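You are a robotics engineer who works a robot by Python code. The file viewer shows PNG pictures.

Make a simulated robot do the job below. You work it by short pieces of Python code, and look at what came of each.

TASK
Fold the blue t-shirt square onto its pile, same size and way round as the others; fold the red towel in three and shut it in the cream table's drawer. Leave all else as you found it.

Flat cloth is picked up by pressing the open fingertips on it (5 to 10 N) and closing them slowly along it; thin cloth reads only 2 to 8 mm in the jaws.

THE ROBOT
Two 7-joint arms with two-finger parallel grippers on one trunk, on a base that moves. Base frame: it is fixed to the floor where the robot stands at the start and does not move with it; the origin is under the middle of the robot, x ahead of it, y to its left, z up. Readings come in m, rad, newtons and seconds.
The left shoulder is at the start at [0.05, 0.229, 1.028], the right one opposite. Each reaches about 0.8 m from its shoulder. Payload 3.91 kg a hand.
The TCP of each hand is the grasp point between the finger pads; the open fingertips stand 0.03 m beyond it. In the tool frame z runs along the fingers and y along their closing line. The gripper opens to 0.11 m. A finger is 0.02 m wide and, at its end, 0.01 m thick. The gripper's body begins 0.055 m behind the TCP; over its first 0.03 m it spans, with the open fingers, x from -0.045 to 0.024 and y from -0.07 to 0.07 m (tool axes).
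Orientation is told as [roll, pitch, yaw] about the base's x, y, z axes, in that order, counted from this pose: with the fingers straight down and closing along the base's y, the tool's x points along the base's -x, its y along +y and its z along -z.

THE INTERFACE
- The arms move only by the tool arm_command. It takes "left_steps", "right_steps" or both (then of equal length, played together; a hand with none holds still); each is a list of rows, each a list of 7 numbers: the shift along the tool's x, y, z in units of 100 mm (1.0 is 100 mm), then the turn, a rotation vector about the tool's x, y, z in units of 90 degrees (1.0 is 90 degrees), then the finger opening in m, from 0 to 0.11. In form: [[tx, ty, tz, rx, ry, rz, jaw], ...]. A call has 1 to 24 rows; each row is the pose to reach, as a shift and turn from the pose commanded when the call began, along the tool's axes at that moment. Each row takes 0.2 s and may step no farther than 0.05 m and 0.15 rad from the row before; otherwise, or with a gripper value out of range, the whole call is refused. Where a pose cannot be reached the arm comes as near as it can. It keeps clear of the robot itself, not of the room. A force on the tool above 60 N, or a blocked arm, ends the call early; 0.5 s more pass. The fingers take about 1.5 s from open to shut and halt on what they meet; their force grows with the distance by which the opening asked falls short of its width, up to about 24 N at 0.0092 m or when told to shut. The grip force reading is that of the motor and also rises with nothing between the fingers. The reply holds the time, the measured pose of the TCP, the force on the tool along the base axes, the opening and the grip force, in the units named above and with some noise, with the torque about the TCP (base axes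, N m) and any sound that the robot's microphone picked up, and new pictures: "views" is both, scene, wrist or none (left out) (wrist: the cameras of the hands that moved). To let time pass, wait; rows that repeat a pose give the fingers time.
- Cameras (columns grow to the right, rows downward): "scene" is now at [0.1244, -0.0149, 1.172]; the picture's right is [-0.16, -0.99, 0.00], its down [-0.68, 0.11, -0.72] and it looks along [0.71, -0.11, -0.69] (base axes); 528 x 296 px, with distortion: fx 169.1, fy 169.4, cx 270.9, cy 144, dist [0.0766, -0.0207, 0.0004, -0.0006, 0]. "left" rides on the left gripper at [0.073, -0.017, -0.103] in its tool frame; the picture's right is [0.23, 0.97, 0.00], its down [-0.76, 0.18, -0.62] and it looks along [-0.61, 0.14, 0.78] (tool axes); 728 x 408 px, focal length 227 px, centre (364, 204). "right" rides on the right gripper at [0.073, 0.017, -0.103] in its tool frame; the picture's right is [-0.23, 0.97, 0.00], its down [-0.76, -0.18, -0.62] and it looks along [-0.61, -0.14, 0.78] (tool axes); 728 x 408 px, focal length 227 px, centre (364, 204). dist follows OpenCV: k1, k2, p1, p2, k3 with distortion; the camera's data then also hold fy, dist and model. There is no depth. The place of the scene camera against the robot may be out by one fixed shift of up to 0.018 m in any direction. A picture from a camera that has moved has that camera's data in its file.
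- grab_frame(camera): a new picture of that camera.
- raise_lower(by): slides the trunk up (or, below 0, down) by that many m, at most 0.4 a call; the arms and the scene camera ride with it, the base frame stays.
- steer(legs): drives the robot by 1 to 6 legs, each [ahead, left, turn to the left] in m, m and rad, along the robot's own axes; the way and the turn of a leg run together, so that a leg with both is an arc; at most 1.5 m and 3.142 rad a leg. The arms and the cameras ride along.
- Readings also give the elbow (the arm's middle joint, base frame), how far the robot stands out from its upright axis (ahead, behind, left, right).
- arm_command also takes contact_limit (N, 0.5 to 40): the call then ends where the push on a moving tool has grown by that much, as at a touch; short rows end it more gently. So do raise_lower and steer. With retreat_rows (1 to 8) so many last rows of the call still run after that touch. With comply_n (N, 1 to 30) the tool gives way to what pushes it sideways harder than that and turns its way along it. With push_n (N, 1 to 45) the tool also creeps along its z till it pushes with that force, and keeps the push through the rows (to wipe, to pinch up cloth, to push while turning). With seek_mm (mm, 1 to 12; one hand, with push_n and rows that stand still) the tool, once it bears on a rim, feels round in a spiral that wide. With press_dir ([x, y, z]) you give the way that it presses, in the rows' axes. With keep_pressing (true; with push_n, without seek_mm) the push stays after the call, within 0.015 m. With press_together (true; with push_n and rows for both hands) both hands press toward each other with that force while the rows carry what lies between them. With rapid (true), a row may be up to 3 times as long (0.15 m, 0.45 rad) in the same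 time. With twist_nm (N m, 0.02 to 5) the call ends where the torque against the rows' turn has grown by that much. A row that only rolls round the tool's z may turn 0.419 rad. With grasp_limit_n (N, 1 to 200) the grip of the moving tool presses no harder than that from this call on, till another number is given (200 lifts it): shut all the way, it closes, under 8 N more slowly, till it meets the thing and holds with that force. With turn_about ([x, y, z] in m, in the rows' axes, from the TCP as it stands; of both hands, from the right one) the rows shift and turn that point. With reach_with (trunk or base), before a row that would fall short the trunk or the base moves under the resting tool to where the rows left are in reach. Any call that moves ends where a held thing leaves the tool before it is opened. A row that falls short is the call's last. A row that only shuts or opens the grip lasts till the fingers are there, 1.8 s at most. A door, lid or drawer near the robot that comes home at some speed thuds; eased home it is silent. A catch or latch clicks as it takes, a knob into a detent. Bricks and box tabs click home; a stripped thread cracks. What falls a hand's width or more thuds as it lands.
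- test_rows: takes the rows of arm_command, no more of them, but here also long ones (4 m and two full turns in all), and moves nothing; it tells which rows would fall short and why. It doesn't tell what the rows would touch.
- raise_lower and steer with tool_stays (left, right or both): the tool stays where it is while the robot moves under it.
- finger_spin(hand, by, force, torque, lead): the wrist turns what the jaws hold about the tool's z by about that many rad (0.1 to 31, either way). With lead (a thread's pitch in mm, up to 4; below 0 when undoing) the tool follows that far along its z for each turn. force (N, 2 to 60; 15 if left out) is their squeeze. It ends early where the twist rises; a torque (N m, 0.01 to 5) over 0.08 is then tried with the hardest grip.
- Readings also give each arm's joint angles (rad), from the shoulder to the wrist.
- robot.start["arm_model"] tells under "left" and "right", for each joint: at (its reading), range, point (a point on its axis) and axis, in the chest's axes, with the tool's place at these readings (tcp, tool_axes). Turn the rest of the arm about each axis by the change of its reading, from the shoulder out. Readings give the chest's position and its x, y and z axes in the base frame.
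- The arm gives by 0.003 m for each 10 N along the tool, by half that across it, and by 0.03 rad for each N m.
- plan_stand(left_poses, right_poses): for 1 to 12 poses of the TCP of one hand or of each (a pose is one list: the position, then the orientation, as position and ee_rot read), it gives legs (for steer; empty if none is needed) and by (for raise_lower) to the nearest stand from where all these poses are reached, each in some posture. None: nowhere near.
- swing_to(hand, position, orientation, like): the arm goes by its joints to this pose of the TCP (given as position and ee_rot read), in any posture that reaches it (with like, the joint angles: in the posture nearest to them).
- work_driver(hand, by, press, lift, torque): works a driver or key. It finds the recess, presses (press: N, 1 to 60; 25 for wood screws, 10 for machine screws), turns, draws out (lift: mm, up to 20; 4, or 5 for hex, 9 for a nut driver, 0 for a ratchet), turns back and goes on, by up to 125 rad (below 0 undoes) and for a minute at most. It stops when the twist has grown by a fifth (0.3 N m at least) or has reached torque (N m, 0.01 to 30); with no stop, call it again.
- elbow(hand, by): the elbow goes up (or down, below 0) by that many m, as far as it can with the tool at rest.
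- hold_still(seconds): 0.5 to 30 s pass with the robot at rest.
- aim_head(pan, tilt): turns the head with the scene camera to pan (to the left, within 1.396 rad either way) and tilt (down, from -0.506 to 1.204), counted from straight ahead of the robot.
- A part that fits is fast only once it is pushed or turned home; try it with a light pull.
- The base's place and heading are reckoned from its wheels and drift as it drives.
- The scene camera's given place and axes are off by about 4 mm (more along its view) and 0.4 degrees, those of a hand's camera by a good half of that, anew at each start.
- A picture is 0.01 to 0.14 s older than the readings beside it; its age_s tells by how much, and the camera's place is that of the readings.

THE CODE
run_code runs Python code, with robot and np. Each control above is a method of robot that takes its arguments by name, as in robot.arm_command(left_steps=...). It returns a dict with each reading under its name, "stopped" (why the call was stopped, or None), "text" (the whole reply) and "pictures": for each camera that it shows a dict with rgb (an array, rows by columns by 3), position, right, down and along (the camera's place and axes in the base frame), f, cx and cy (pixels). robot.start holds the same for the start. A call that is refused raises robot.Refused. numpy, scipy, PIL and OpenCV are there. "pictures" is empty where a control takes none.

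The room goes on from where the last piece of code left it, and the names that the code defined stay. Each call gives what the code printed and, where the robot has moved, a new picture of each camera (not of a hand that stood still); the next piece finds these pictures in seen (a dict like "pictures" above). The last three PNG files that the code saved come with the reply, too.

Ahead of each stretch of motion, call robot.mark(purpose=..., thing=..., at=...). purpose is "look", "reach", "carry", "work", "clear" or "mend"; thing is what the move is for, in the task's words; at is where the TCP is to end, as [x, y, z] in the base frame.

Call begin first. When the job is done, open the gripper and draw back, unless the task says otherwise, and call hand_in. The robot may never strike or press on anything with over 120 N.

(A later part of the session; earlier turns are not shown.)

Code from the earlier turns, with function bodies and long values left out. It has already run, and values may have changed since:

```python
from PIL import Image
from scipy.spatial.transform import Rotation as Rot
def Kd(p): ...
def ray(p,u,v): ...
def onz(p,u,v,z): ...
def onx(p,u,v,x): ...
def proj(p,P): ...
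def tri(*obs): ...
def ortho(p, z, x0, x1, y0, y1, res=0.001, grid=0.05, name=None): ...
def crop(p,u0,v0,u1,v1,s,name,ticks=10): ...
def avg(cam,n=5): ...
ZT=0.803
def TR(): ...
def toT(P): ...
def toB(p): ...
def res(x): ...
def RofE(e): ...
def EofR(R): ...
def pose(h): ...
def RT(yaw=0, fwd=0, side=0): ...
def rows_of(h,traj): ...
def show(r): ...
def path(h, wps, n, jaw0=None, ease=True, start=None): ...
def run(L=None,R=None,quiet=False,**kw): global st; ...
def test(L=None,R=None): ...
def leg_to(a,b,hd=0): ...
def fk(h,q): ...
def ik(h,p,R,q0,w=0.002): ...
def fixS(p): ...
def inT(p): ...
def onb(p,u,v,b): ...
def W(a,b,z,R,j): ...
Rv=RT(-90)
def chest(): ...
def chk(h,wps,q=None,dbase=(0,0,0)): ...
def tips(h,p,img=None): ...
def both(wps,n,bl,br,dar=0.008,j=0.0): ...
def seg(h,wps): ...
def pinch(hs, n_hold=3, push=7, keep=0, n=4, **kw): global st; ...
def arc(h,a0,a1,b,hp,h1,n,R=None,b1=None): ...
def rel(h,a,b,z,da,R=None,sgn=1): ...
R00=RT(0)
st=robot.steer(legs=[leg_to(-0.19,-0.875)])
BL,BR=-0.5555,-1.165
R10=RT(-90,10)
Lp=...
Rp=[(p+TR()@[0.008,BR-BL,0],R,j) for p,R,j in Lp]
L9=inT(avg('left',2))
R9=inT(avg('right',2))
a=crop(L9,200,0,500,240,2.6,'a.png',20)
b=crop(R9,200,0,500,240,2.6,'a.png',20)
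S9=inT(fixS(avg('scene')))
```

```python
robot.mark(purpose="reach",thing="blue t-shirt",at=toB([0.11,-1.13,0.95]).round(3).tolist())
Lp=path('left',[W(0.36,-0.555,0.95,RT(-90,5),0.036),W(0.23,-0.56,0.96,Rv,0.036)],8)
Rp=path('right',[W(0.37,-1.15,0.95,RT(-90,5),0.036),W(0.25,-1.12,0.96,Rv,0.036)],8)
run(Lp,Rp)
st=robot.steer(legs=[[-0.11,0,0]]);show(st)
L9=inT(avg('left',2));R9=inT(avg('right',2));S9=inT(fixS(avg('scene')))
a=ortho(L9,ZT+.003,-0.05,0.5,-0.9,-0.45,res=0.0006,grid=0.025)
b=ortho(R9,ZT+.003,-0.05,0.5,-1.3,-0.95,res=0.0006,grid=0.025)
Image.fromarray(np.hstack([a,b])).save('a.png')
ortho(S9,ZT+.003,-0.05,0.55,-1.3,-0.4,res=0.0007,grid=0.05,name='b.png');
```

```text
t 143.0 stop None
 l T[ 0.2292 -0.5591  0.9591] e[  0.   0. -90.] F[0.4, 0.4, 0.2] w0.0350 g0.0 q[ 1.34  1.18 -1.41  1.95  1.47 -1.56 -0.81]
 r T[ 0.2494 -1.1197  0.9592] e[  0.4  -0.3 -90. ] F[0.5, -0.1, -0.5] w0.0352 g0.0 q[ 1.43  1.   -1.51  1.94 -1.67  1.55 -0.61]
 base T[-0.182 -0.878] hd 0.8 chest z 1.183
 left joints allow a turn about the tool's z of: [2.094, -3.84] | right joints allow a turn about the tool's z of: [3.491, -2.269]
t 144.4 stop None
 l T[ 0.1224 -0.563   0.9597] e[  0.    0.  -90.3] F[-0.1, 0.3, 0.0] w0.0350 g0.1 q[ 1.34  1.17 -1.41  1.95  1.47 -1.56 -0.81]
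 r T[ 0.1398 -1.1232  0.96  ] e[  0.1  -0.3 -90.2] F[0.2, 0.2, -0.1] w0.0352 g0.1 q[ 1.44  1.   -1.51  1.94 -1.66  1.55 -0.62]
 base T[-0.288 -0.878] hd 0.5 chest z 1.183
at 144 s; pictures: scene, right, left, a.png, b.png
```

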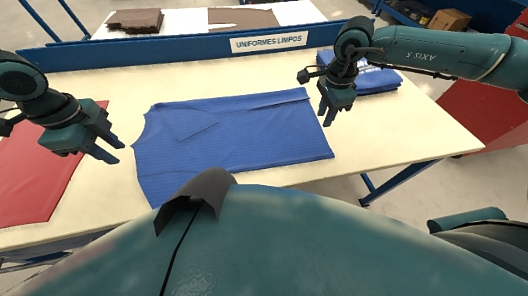

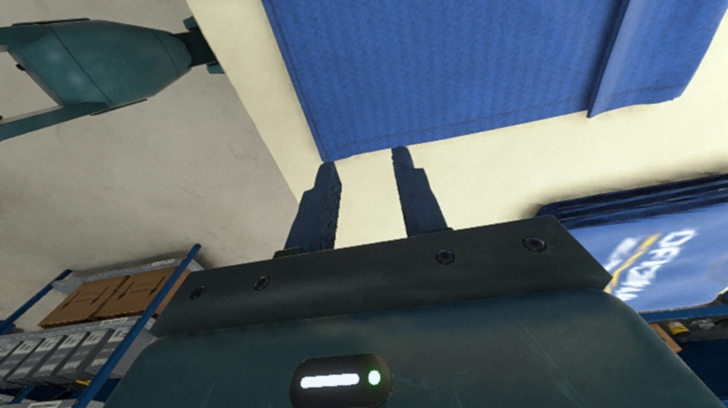

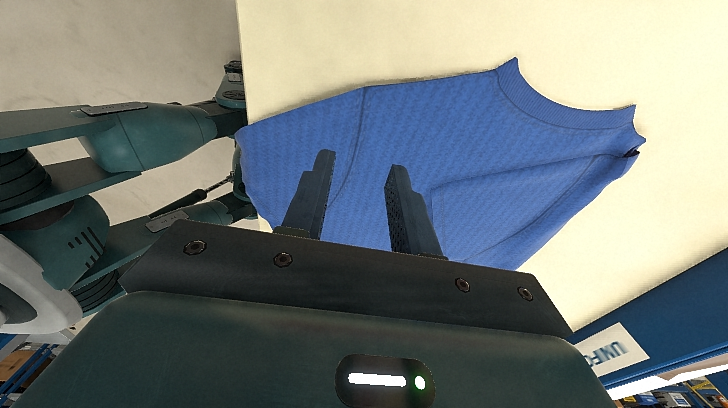

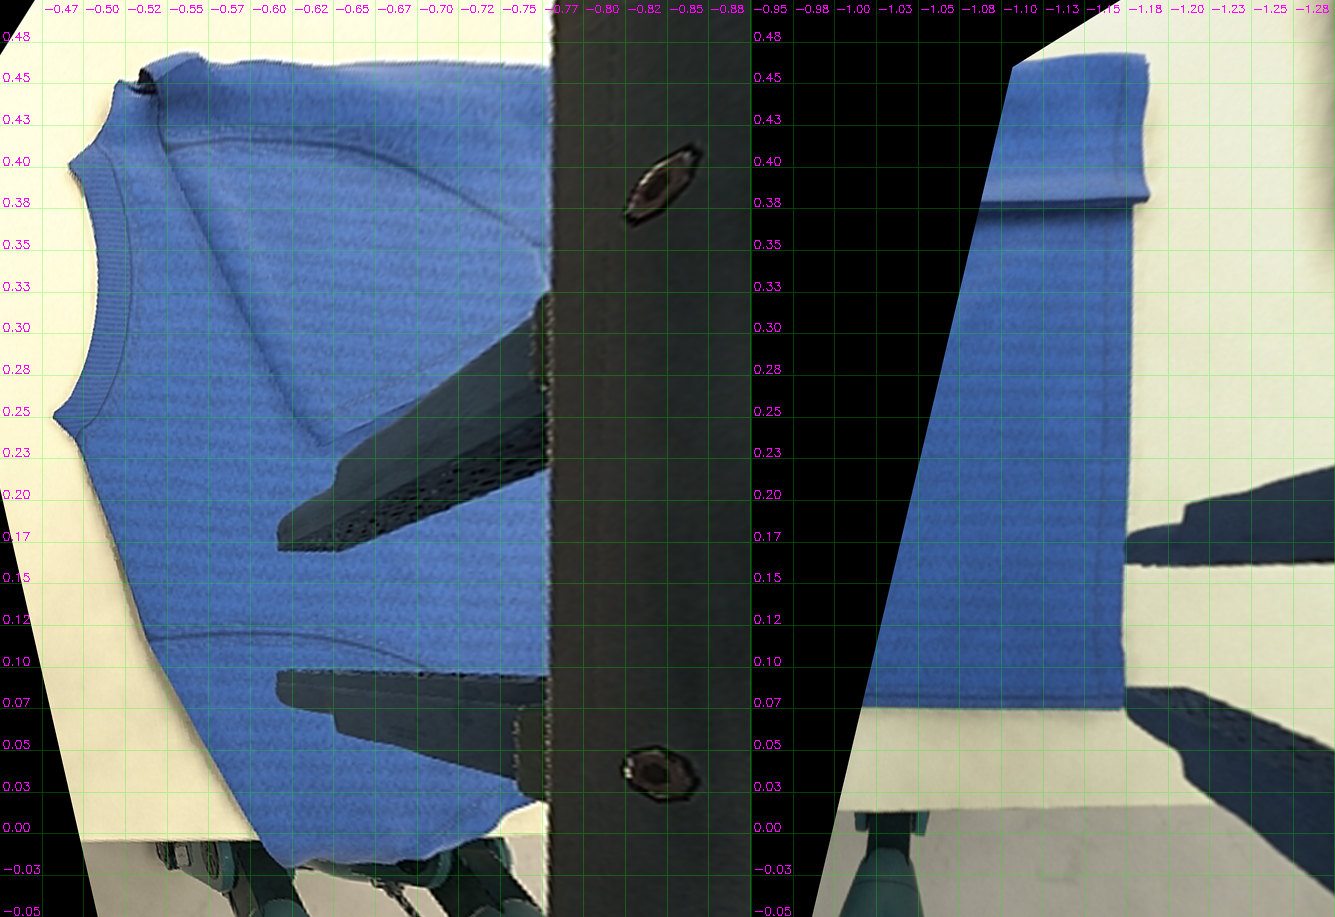

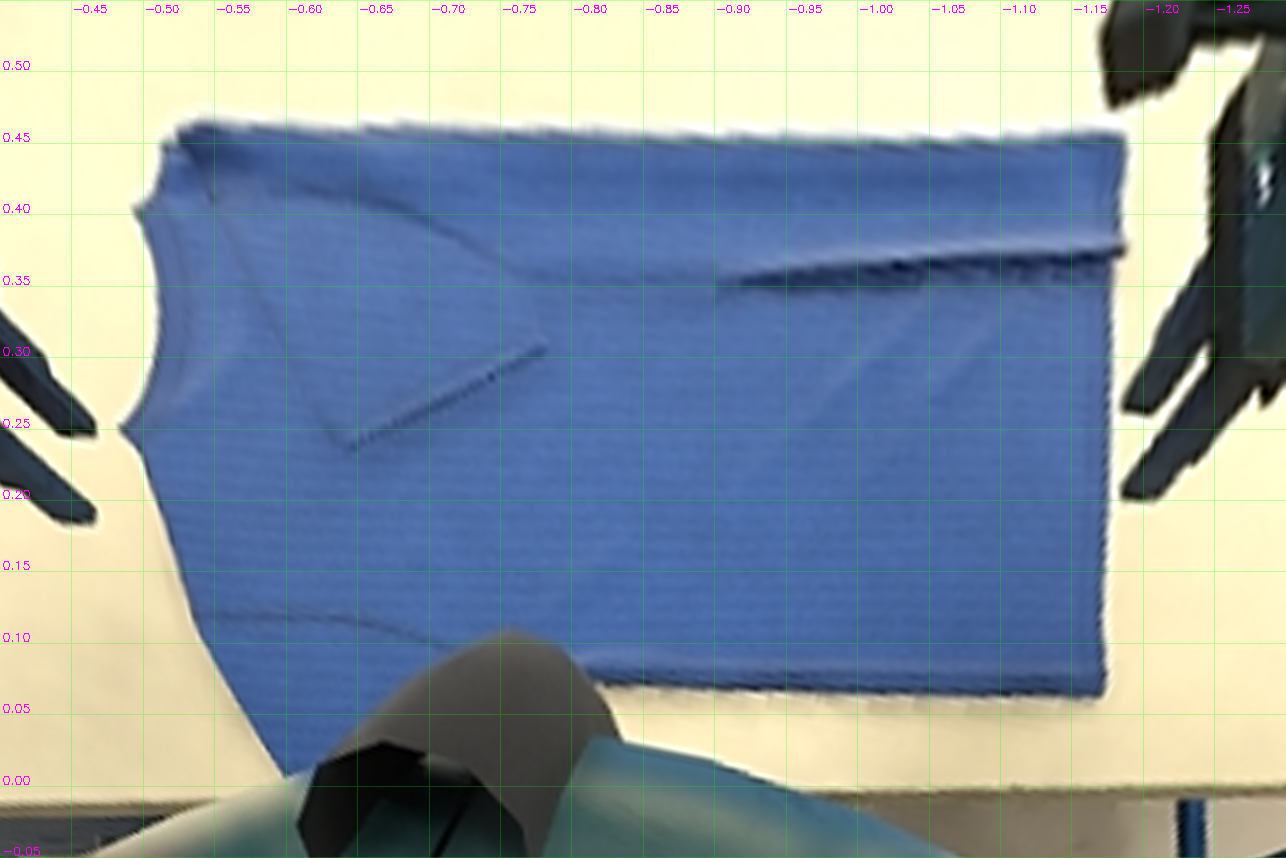

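```python
robot.mark(purpose="reach",thing="blue t-shirt",at=toB([0.103,-1.153,0.835]).round(3).tolist())
Lp=path('left',[W(0.052,-0.595,0.875,Rv,0.036),W(0.045,-0.599,0.841,Rv,0.036)],8)
Rp=path('right',[W(0.106,-1.15,0.875,Rv,0.036),W(0.103,-1.153,0.840,Rv,0.036)],8)
test(Lp,Rp);run(Lp,Rp)
robot.mark(purpose="work",thing="blue t-shirt",at=toB([0.118,-1.153,0.833]).round(3).tolist())
pinch(['left','right'],n_hold=4,keep=1)
```

```text
every row is in reach
t 147.0 stop None
 l T[ 0.0456 -0.5989  0.8416] e[  0.    0.  -90.3] F[-0.1, -0.2, 0.2] w0.0350 g0.0 q[ 1.07  1.19 -1.55  2.14  1.16 -1.3  -0.58]
 r T[ 0.1037 -1.153   0.8405] e[  0.2   0.1 -90.1] F[-0.1, 0.2, 0.0] w0.0352 g0.0 q[ 1.19  1.08 -1.62  1.95 -1.89  1.28 -0.64]
 base T[-0.288 -0.878] hd 0.5 chest z 1.183
 left joints allow a turn about the tool's z of: [2.443, -3.665] | right joints allow a turn about the tool's z of: [3.665, -2.269]
t 149.3 stop None
 l T[ 0.0603 -0.5992  0.8335] e[  0.2  -0.1 -89.9] F[-1.4, 1.1, 7.4] w0.0022 g23.7 q[ 1.06  1.15 -1.54  2.07  1.17 -1.29 -0.6 ]
 r T[ 0.1186 -1.1525  0.833 ] e[ -0.2   0.3 -90.1] F[-1.4, 0.8, 6.3] w0.0053 g2.5 q[ 1.18  1.04 -1.61  1.87 -1.87  1.27 -0.68]
 base T[-0.287 -0.88 ] hd 0.6 chest z 1.183
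 left joints allow a turn about the tool's z of: [2.443, -3.665] | right joints allow a turn about the tool's z of: [3.665, -2.269]
at 150 s; pictures: scene, right, left
```

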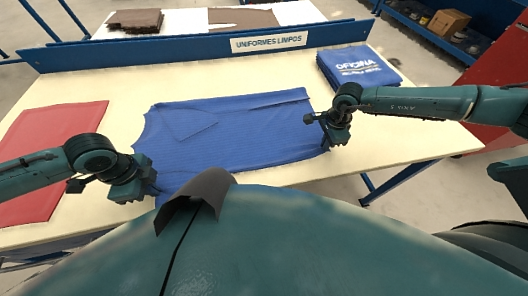

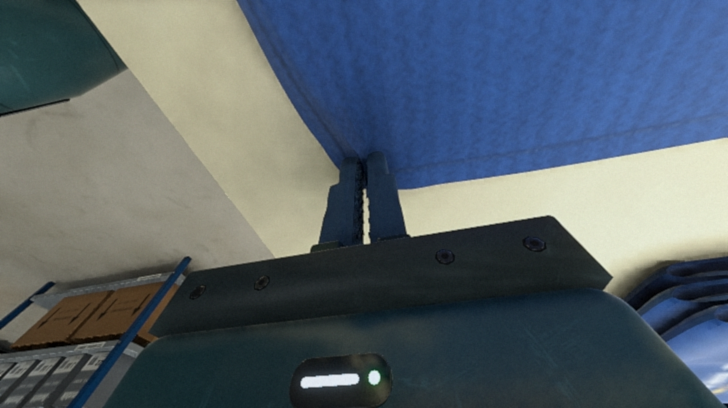

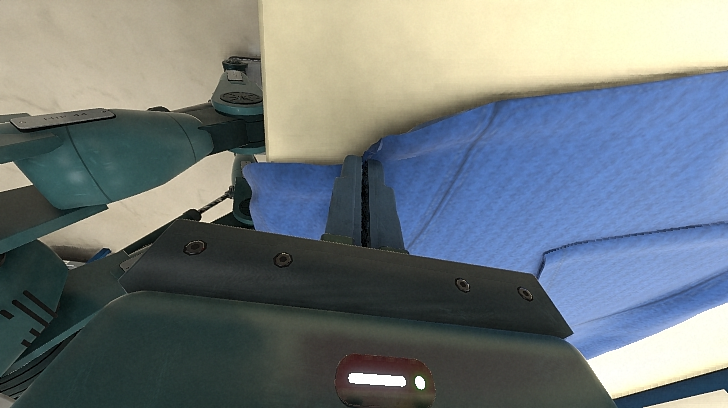

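```python
Lp=arc('left',0.0603,0.292,-0.599,0.092,0.015,16)
Rp=arc('right',0.1186,0.236,-1.153,0.046,0.010,16,b1=-1.157)
test(Lp,Rp)
robot.mark(purpose="work",thing="blue t-shirt",at=Rp[-1][0].round(3).tolist())
run(Lp,Rp)
S6=inT(fixS(avg('scene')));L6=inT(avg('left',2));R6=inT(avg('right',2))
ortho(S6,ZT+.004,-0.05,0.55,-1.3,-0.4,res=0.0007,grid=0.05,name='b.png');
a=ortho(L6,ZT+.006,0.1,0.5,-0.8,-0.45,res=0.0005,grid=0.025)
b=ortho(R6,ZT+.006,0.1,0.5,-1.3,-1.0,res=0.0005,grid=0.025)
Image.fromarray(np.hstack([a,b])).save('a.png')
```

```text
every row is in reach
t 153.7 stop None
 l T[ 0.2921 -0.5994  0.8459] e[ -0.1   0.3 -89.9] F[0.0, 0.4, 0.8] w0.0022 g23.8 q[ 1.24  0.56 -1.43  0.99  1.35 -1.39 -1.15]
 r T[ 0.2367 -1.1573  0.842 ] e[  0.1  -0.1 -90.1] F[0.0, 1.4, 0.9] w0.0027 g24.3 q[ 1.24  0.78 -1.54  1.36 -1.76  1.33 -0.96]
 base T[-0.286 -0.88 ] hd 0.6 chest z 1.183
 left joints allow a turn about the tool's z of: [1.745, -4.189] | right joints allow a turn about the tool's z of: [4.014, -1.92]
at 154 s; pictures: scene, right, left, b.png, a.png
```

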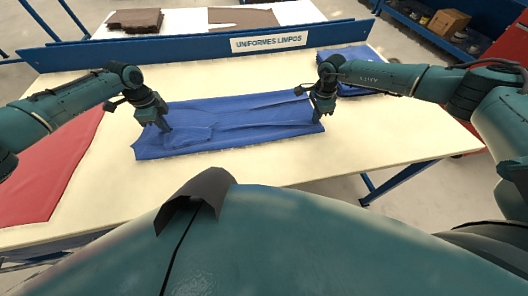

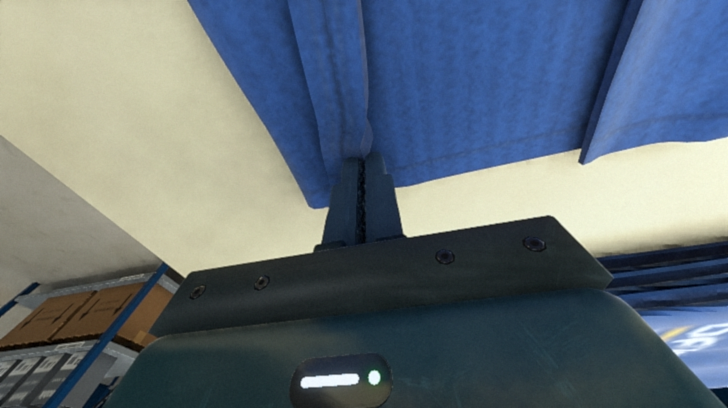

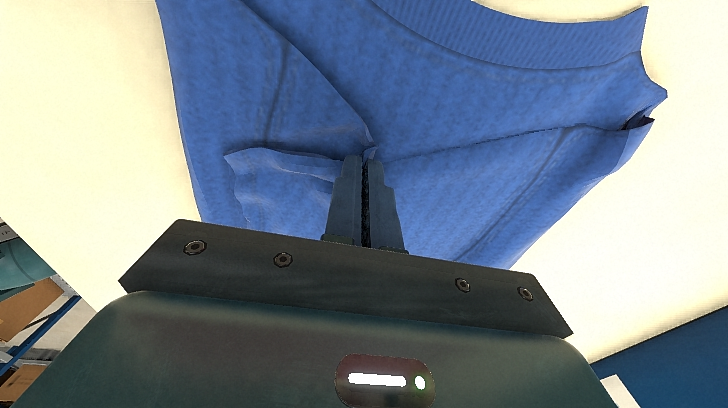

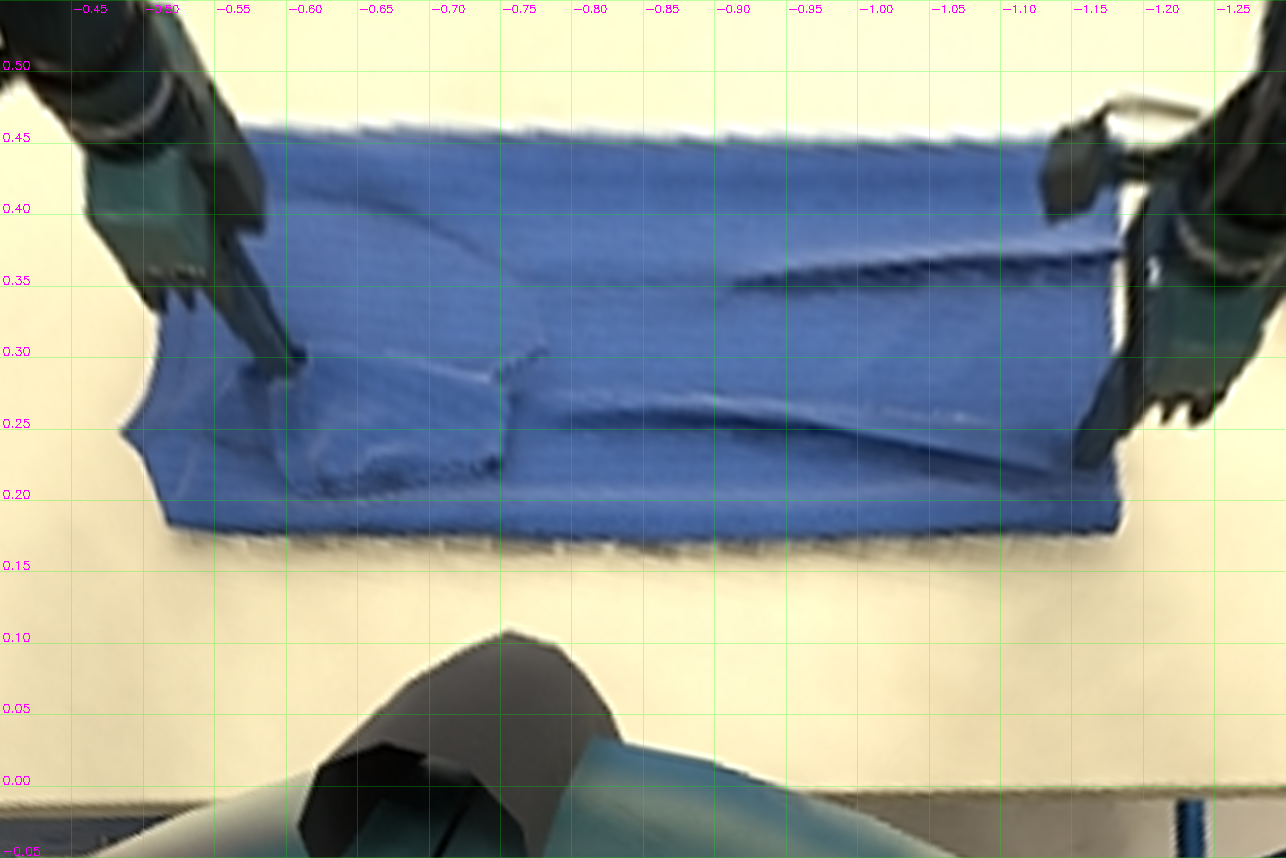

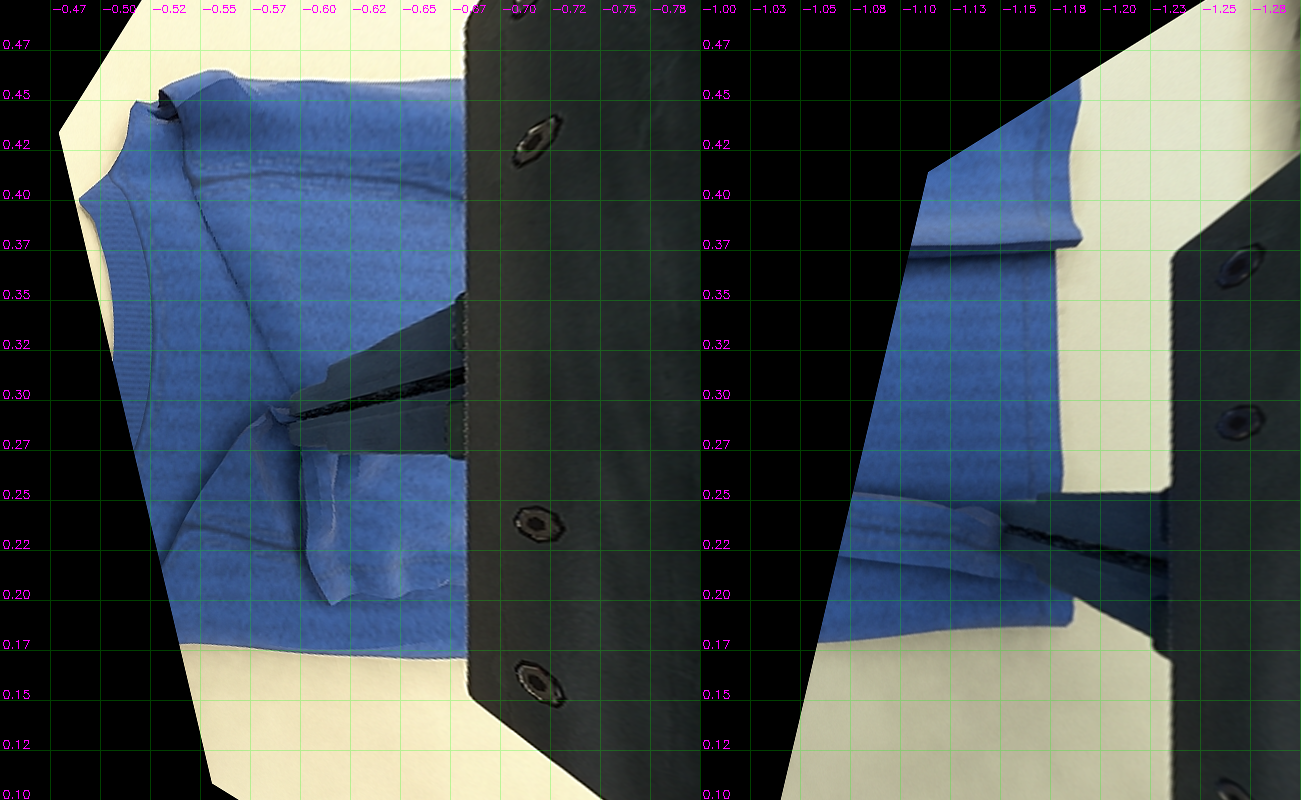

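```python
robot.mark(purpose="clear",thing="blue t-shirt",at=toB([0.265,-1.157,0.90]).round(3).tolist())
def rel(h,a,b,z,R=None):
    R=Rv if R is None else R
    return seg(h,[((a+.004,b,z+.001),R,0.016),((a+.011,b,z+.002),R,0.03),((a+.017,b,z+.003),R,0.04),((a+.021,b,z+.005),R,0.04),((a+.027,b,z+.012),R,0.04),((a+.03,b,z+.03),R,0.04),((a+.03,b,z+.06),R,0.04)])
run(rel('left',0.292,-0.599,0.847),rel('right',0.2367,-1.157,0.843))
def base_T(a,b,hd):
    Rb=TR()@Rot.from_euler('z',hd,degrees=True).as_matrix();return toB([a,b,0]),Rb
def cur_base():
    x,y,th=st['robot x, y, heading'];return np.array([x,y,0]),Rot.from_euler('z',th).as_matrix()
def pre(w,a,b,hd):
    # pose now that becomes w once the base stands at a,b,hd
    p1,R1_=base_T(a,b,hd);p0,R0_=cur_base();M=R0_@R1_.T
    return (M@(w[0]-p1)+p0,M@w[1],w[2])
B1=(-0.19,-1.13,-10)
Lp=path('left',[pre(W(0.415,-1.15,0.93,R00,0.04),*B1)],18)
Rp=path('right',[pre(W(0.215,-1.15,0.93,R00,0.04),*B1)],18)
test(Lp,Rp)
for db,z in((0,0.835),(0.09,1.03),(0.18,0.84),(0.1,1.25)):
    print(db,z);test(Lp+[pre(W(0.418,-1.15+db,z,R00,0.04),*B1)],Rp+[pre(W(0.215,-1.15+db,z,R00,0.04),*B1)])
S6=inT(fixS(avg('scene')))
ortho(S6,ZT+.004,0.1,0.55,-1.3,-0.4,res=0.0007,grid=0.05,name='b.png');
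```

```text
t 155.6 stop None
 l T[ 0.3223 -0.5985  0.9067] e[ -0.2  -0.2 -90.2] F[-0.4, 0.4, -0.2] w0.0399 g0.1 q[ 1.34  0.49 -1.38  0.84  1.37 -1.5  -1.24]
 r T[ 0.2661 -1.1573  0.9022] e[  0.   -0.1 -89.9] F[-0.3, 0.3, -0.3] w0.0398 g0.1 q[ 1.35  0.73 -1.5   1.28 -1.71  1.45 -1.01]
 base T[-0.287 -0.88 ] hd 0.6 chest z 1.183
 left joints allow a turn about the tool's z of: [1.745, -4.189] | right joints allow a turn about the tool's z of: [4.014, -1.92]
every row is in reach
0 0.835
every row is in reach
0.09 1.03
every row is in reach
0.18 0.84
right hand would fall short: row 19 (row 19: joint 2 at its end (1 is at the shoulder); short by 0.028 m and 0.0 rad; no clear posture reaches the last pose from here; it does with the base 0.071 m ahead and 0.071 to the left; it does with the tool turned by [0.262, -0.017, 0.0] rad about the base axes; with reach_with the robot looks for a place from which the rows are in reach)
0.1 1.25
every row is in reach
at 156 s; pictures: scene, right, left, b.png
```

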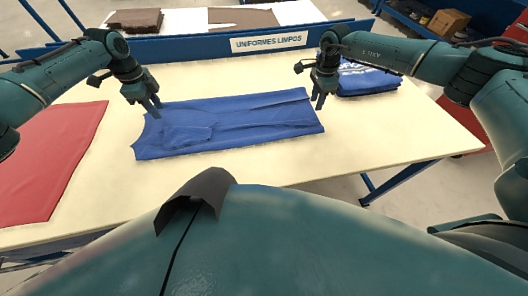

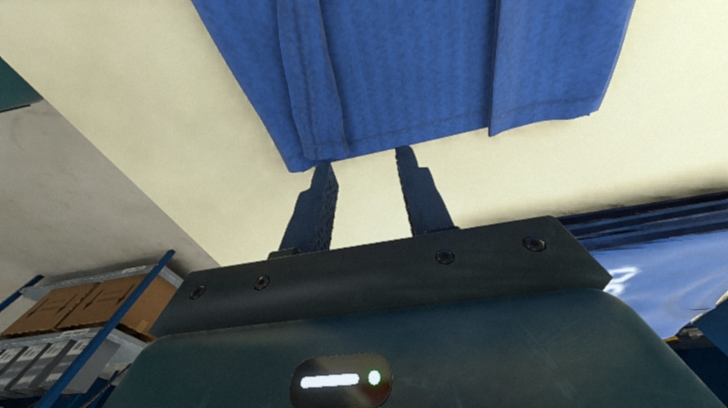

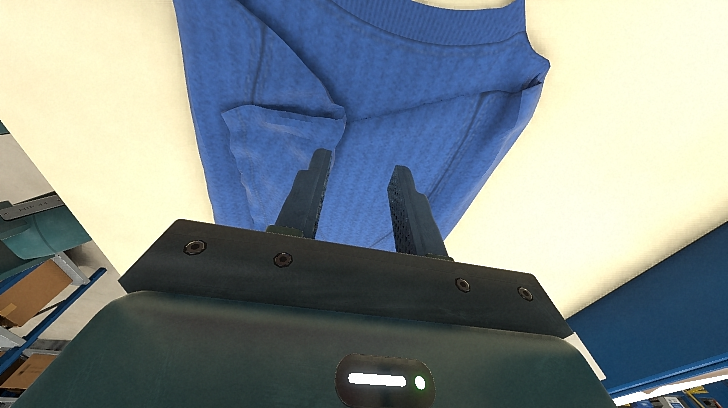

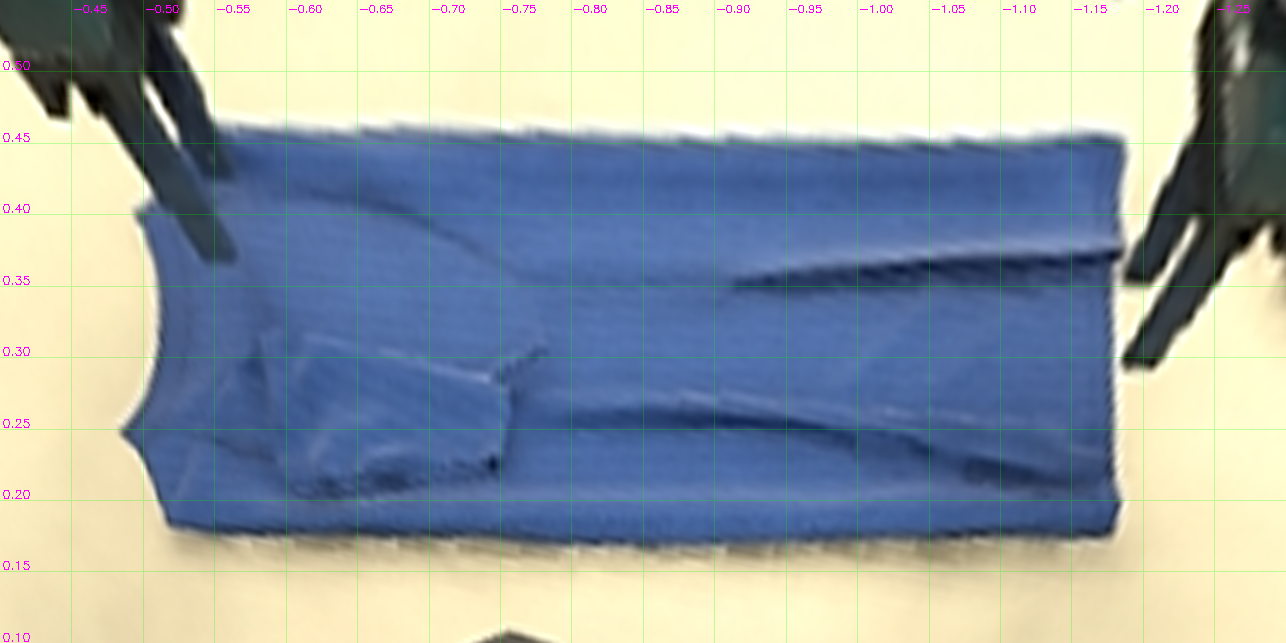

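```python
for db,z in((-0.06,0.835),(-0.03,0.835),(0.10,0.84),(0.13,0.84),(0.05,1.05)):
    print(db,z);test(Lp+[pre(W(0.418,-1.15+db,z,R00,0.04),*B1)],Rp+[pre(W(0.215,-1.15+db,z,R00,0.04),*B1)])
```

```text
-0.06 0.835
left hand would fall short: row 19 (row 19: the arm is stretched; short by 0.019 m and 0.0 rad; the last pose is in reach with the trunk moved by -0.05 m; with reach_with the robot looks for a place from which the rows are in reach)
-0.03 0.835
every row is in reach
0.1 0.84
every row is in reach
0.13 0.84
every row is in reach
0.05 1.05
every row is in reach
at 156 s; pictures: scene
```

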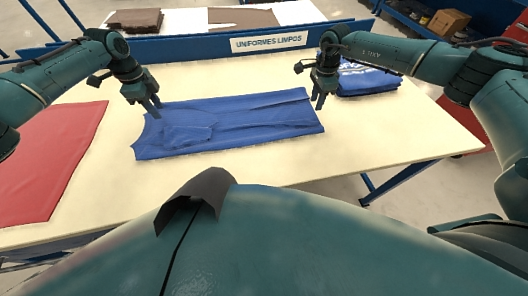

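```python
robot.mark(purpose="reach",thing="blue t-shirt hem",at=toB([0.215,-1.15,0.93]).round(3).tolist())
run(Lp,Rp)
st=robot.steer(legs=[leg_to(*B1)]);show(st)
L6=inT(avg('left',2));R6=inT(avg('right',2));S6=inT(fixS(avg('scene')))
a=ortho(L6,ZT+.006,0.1,0.55,-1.3,-0.95,res=0.0005,grid=0.025)
b=ortho(R6,ZT+.006,0.1,0.55,-1.3,-0.95,res=0.0005,grid=0.025)
Image.fromarray(np.hstack([a,b])).save('a.png')
ortho(S6,ZT+.004,0.0,0.8,-1.7,-0.4,res=0.0009,grid=0.05,name='b.png');
```

```text
t 159.6 stop None
 l T[ 0.3118 -0.7896  0.93  ] e[-0.1 -0.3 10.5] F[-0.5, 0.0, -0.2] w0.0399 g0.0 q[ 1.36  0.15 -1.33  0.85  1.27 -1.58  0.84]
 r T[ 0.1144 -0.8247  0.9297] e[-0.4  0.  10.6] F[0.1, 0.4, -0.4] w0.0398 g0.1 q[ 1.43  0.12 -1.61  1.59 -1.72  1.53 -1.84]
 base T[-0.286 -0.88 ] hd 0.6 chest z 1.183
 left joints allow a turn about the tool's z of: [3.84, -2.094] | right joints allow a turn about the tool's z of: [5.061, -1.047]
t 162.3 stop None
 l T[ 0.4177 -1.1421  0.9302] e[-0.1 -0.4 -0.3] F[-0.2, 0.3, -0.3] w0.0399 g0.0 q[ 1.36  0.15 -1.33  0.84  1.27 -1.58  0.84]
 r T[ 0.217  -1.1413  0.9297] e[-0.3 -0.1 -0.2] F[0.1, 0.8, -0.2] w0.0398 g0.2 q[ 1.43  0.12 -1.61  1.59 -1.72  1.53 -1.84]
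 base T[-0.19 -1.12] hd -10.2 chest z 1.183
at 162 s; pictures: scene, right, left, a.png, b.png
```

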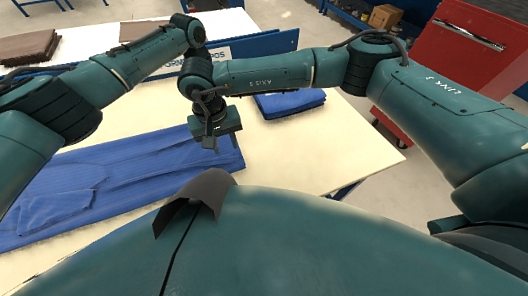

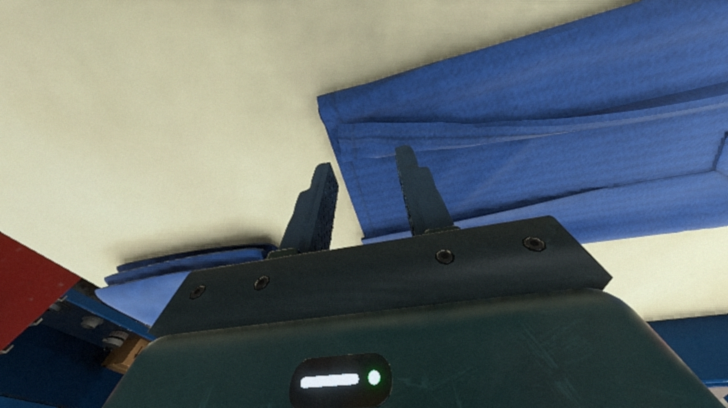

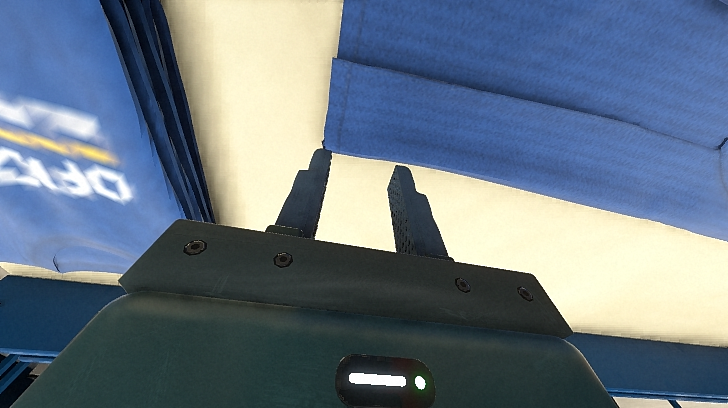

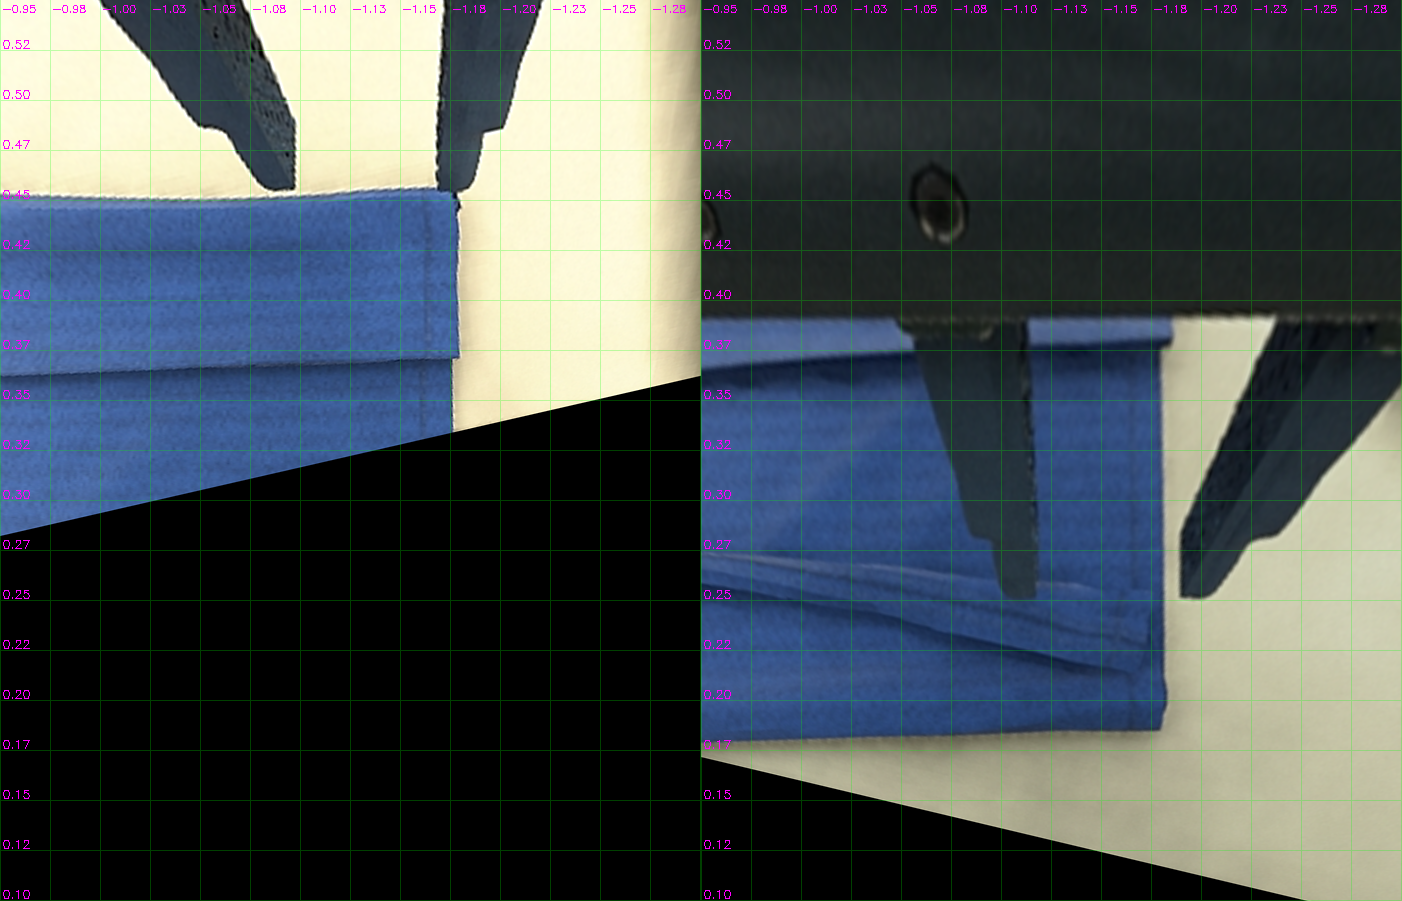

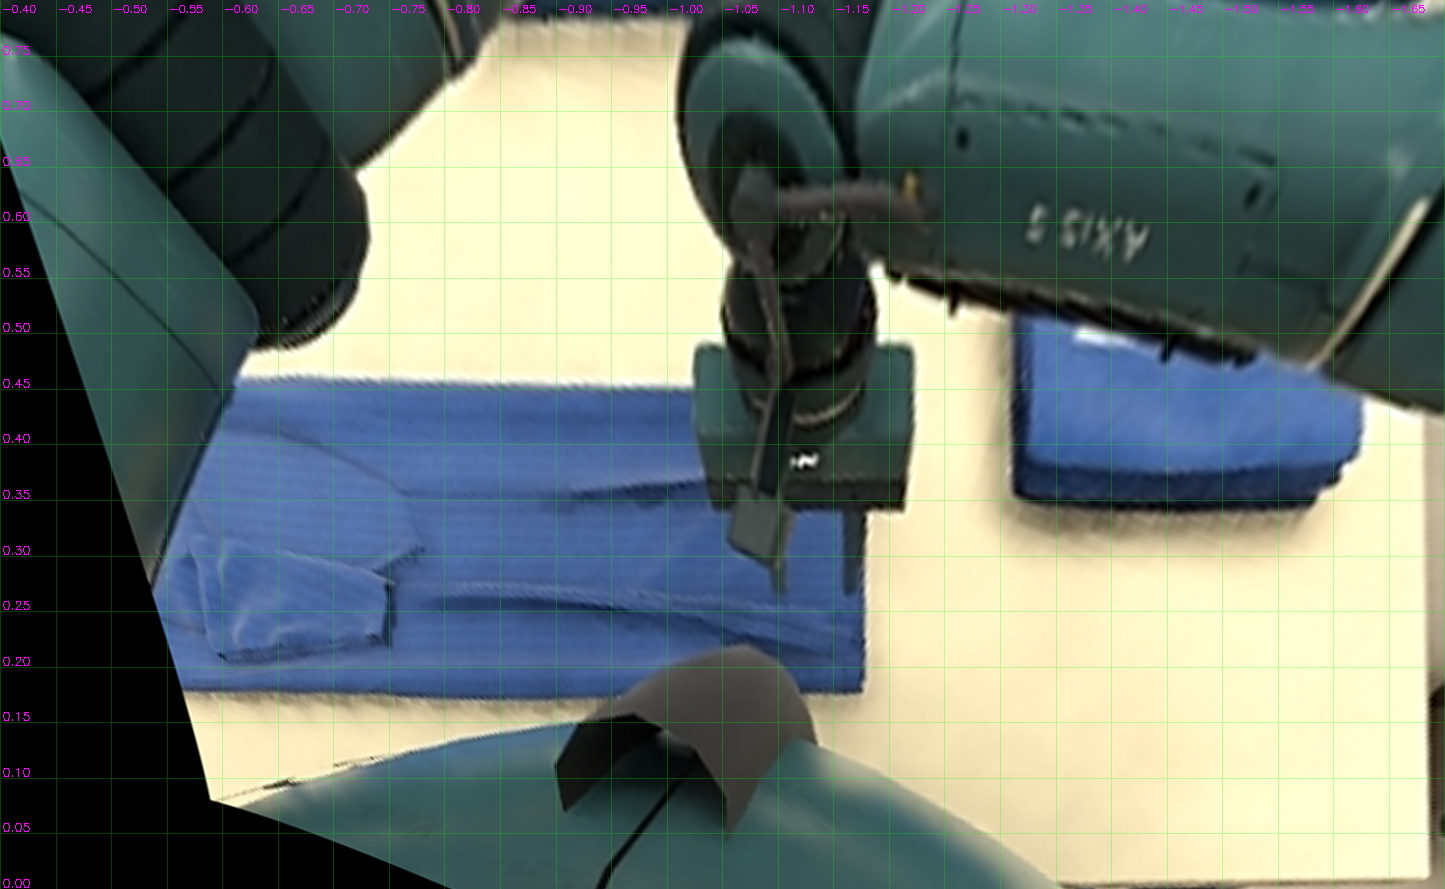

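```python
Lp=path('left',[W(0.417,-1.152,0.87,R00,0.036),W(0.417,-1.153,0.846,R00,0.036)],6)
Rp=path('right',[W(0.219,-1.156,0.87,R00,0.036),W(0.219,-1.157,0.846,R00,0.036)],6)
test(Lp,Rp);run(Lp,Rp)
robot.mark(purpose="work",thing="blue t-shirt hem",at=toB([0.219,-1.143,0.835]).round(3).tolist())
pinch(['left','right'],n_hold=4,keep=1)
L9=inT(avg('left',2));R9=inT(avg('right',2))
a=crop(L9,240,40,500,240,3,'a.png',20);b=crop(R9,240,40,500,240,3,'a.png',20)
Image.fromarray(np.hstack([a,b])).save('a.png')
```

```text
every row is in reach
t 165.6 stop None
 l T[ 0.4161 -1.1531  0.846 ] e[ 0.  -0.1 -0.1] F[-0.2, 0.1, 0.0] w0.0369 g0.0 q[ 1.24  0.04 -1.35  0.64  1.21 -1.43  0.76]
 r T[ 0.2181 -1.157   0.8458] e[ 0.1 -0.2 -0.2] F[0.1, -0.1, -0.1] w0.0359 g0.0 q[ 1.3   0.14 -1.71  1.53 -1.84  1.38 -1.88]
 base T[-0.19  -1.121] hd -10.2 chest z 1.183
 left joints allow a turn about the tool's z of: [3.665, -2.269] | right joints allow a turn about the tool's z of: [5.411, -1.047]
t 167.9 stop None
 l T[ 0.4159 -1.14    0.8354] e[-0.1 -0.2 -0.2] F[-1.4, -1.2, 7.0] w0.0044 g14.2 q[ 1.22  0.08 -1.34  0.67  1.2  -1.41  0.75]
 r T[ 0.2187 -1.142   0.836 ] e[ 0.  -0.3 -0.1] F[1.5, -0.8, 6.0] w0.0070 g6.8 q[ 1.28  0.09 -1.72  1.47 -1.85  1.37 -1.88]
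 base T[-0.19  -1.121] hd -10.2 chest z 1.183
 left joints allow a turn about the tool's z of: [3.665, -2.269] | right joints allow a turn about the tool's z of: [5.411, -1.047]
at 168 s; pictures: scene, right, left, a.png
```

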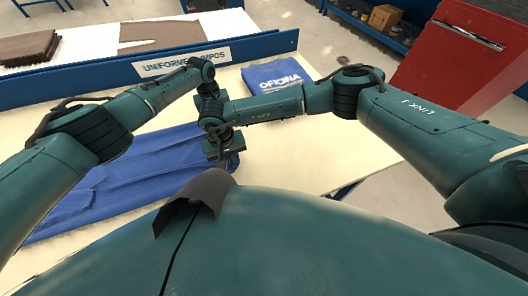

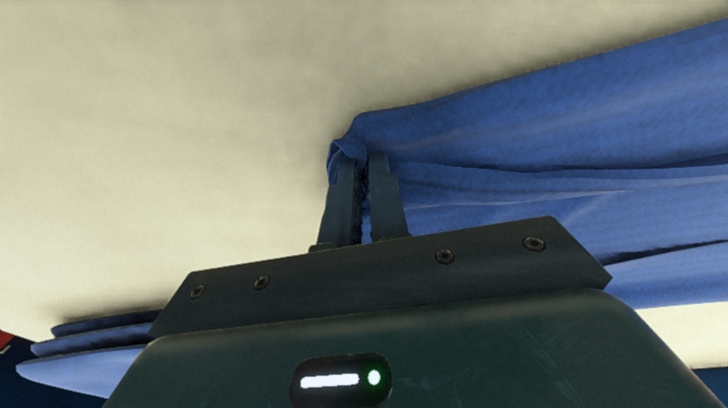

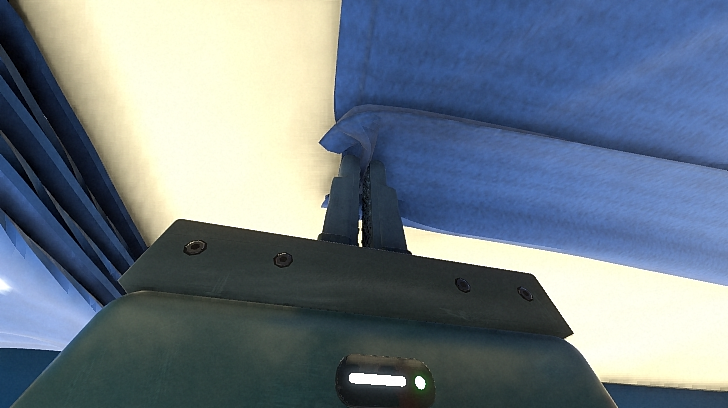

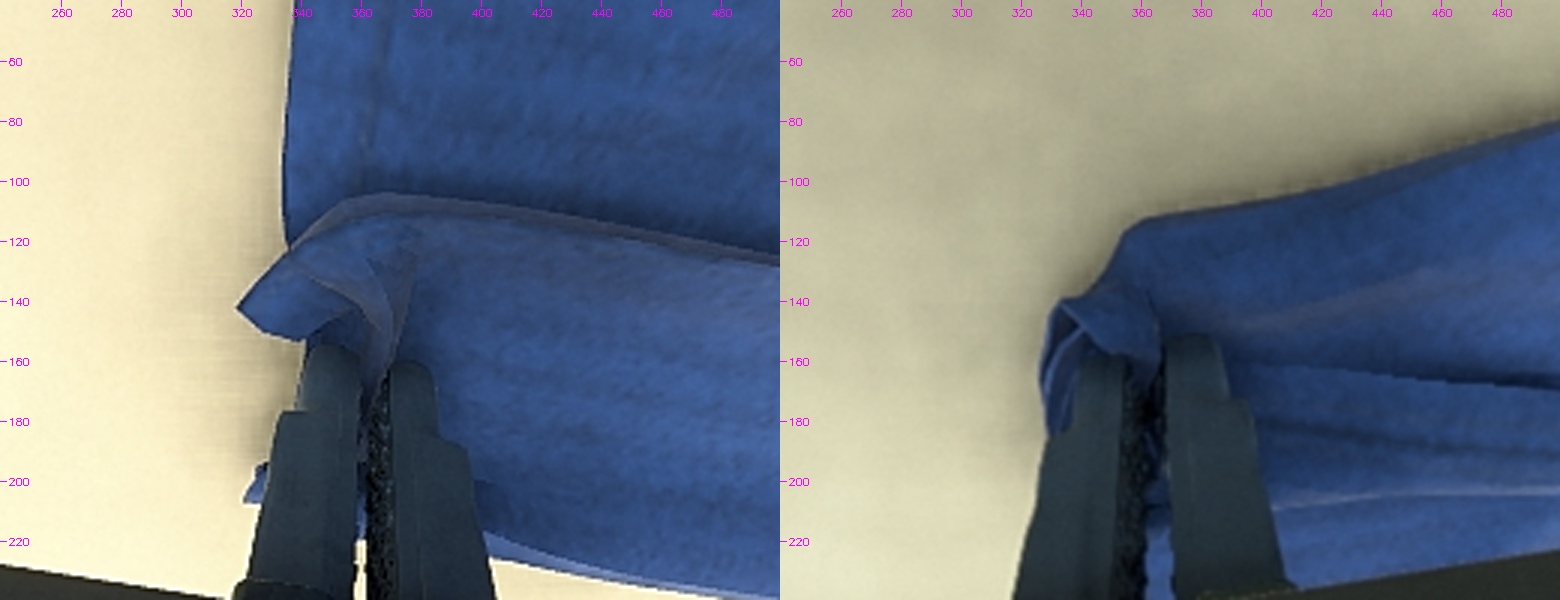

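```python
robot.mark(purpose="mend",thing="blue t-shirt hem",at=toB([0.219,-1.165,0.845]).round(3).tolist())
Lp=seg('left',[((0.416,-1.144,0.8375),R00,0.016),((0.416,-1.150,0.8375),R00,0.028),((0.416,-1.156,0.838),R00,0.04),((0.416,-1.157,0.842),R00,0.044),((0.416,-1.158,0.855),R00,0.044),((0.416,-1.16,0.865),R00,0.044)])
Rp=seg('right',[((0.219,-1.146,0.838),R00,0.018),((0.219,-1.152,0.838),R00,0.03),((0.219,-1.158,0.8385),R00,0.042),((0.219,-1.159,0.843),R00,0.044),((0.219,-1.160,0.855),R00,0.044),((0.219,-1.162,0.865),R00,0.044)])
run(Lp,Rp)
L6=inT(avg('left',2));R6=inT(avg('right',2))
a=ortho(L6,ZT+.004,0.15,0.5,-1.25,-1.05,res=0.0004,grid=0.025)
b=ortho(R6,ZT+.004,0.15,0.5,-1.25,-1.05,res=0.0004,grid=0.025)
Image.fromarray(np.hstack([a,b])).save('a.png')
```

```text
t 169.6 stop None
 l T[ 0.4172 -1.1584  0.8611] e[-0.1  0.2  0.2] F[-0.3, 0.1, -0.1] w0.0437 g0.0 q[ 1.26  0.03 -1.32  0.64  1.2  -1.46  0.77]
 r T[ 0.2192 -1.162   0.8615] e[ 0.1  0.1 -0.1] F[0.4, 0.4, -0.2] w0.0440 g0.2 q[ 1.33  0.16 -1.7   1.56 -1.81  1.41 -1.89]
 base T[-0.19  -1.121] hd -10.2 chest z 1.183
 left joints allow a turn about the tool's z of: [3.665, -2.269] | right joints allow a turn about the tool's z of: [5.236, -1.047]
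at 170 s; pictures: scene, right, left, a.png
```

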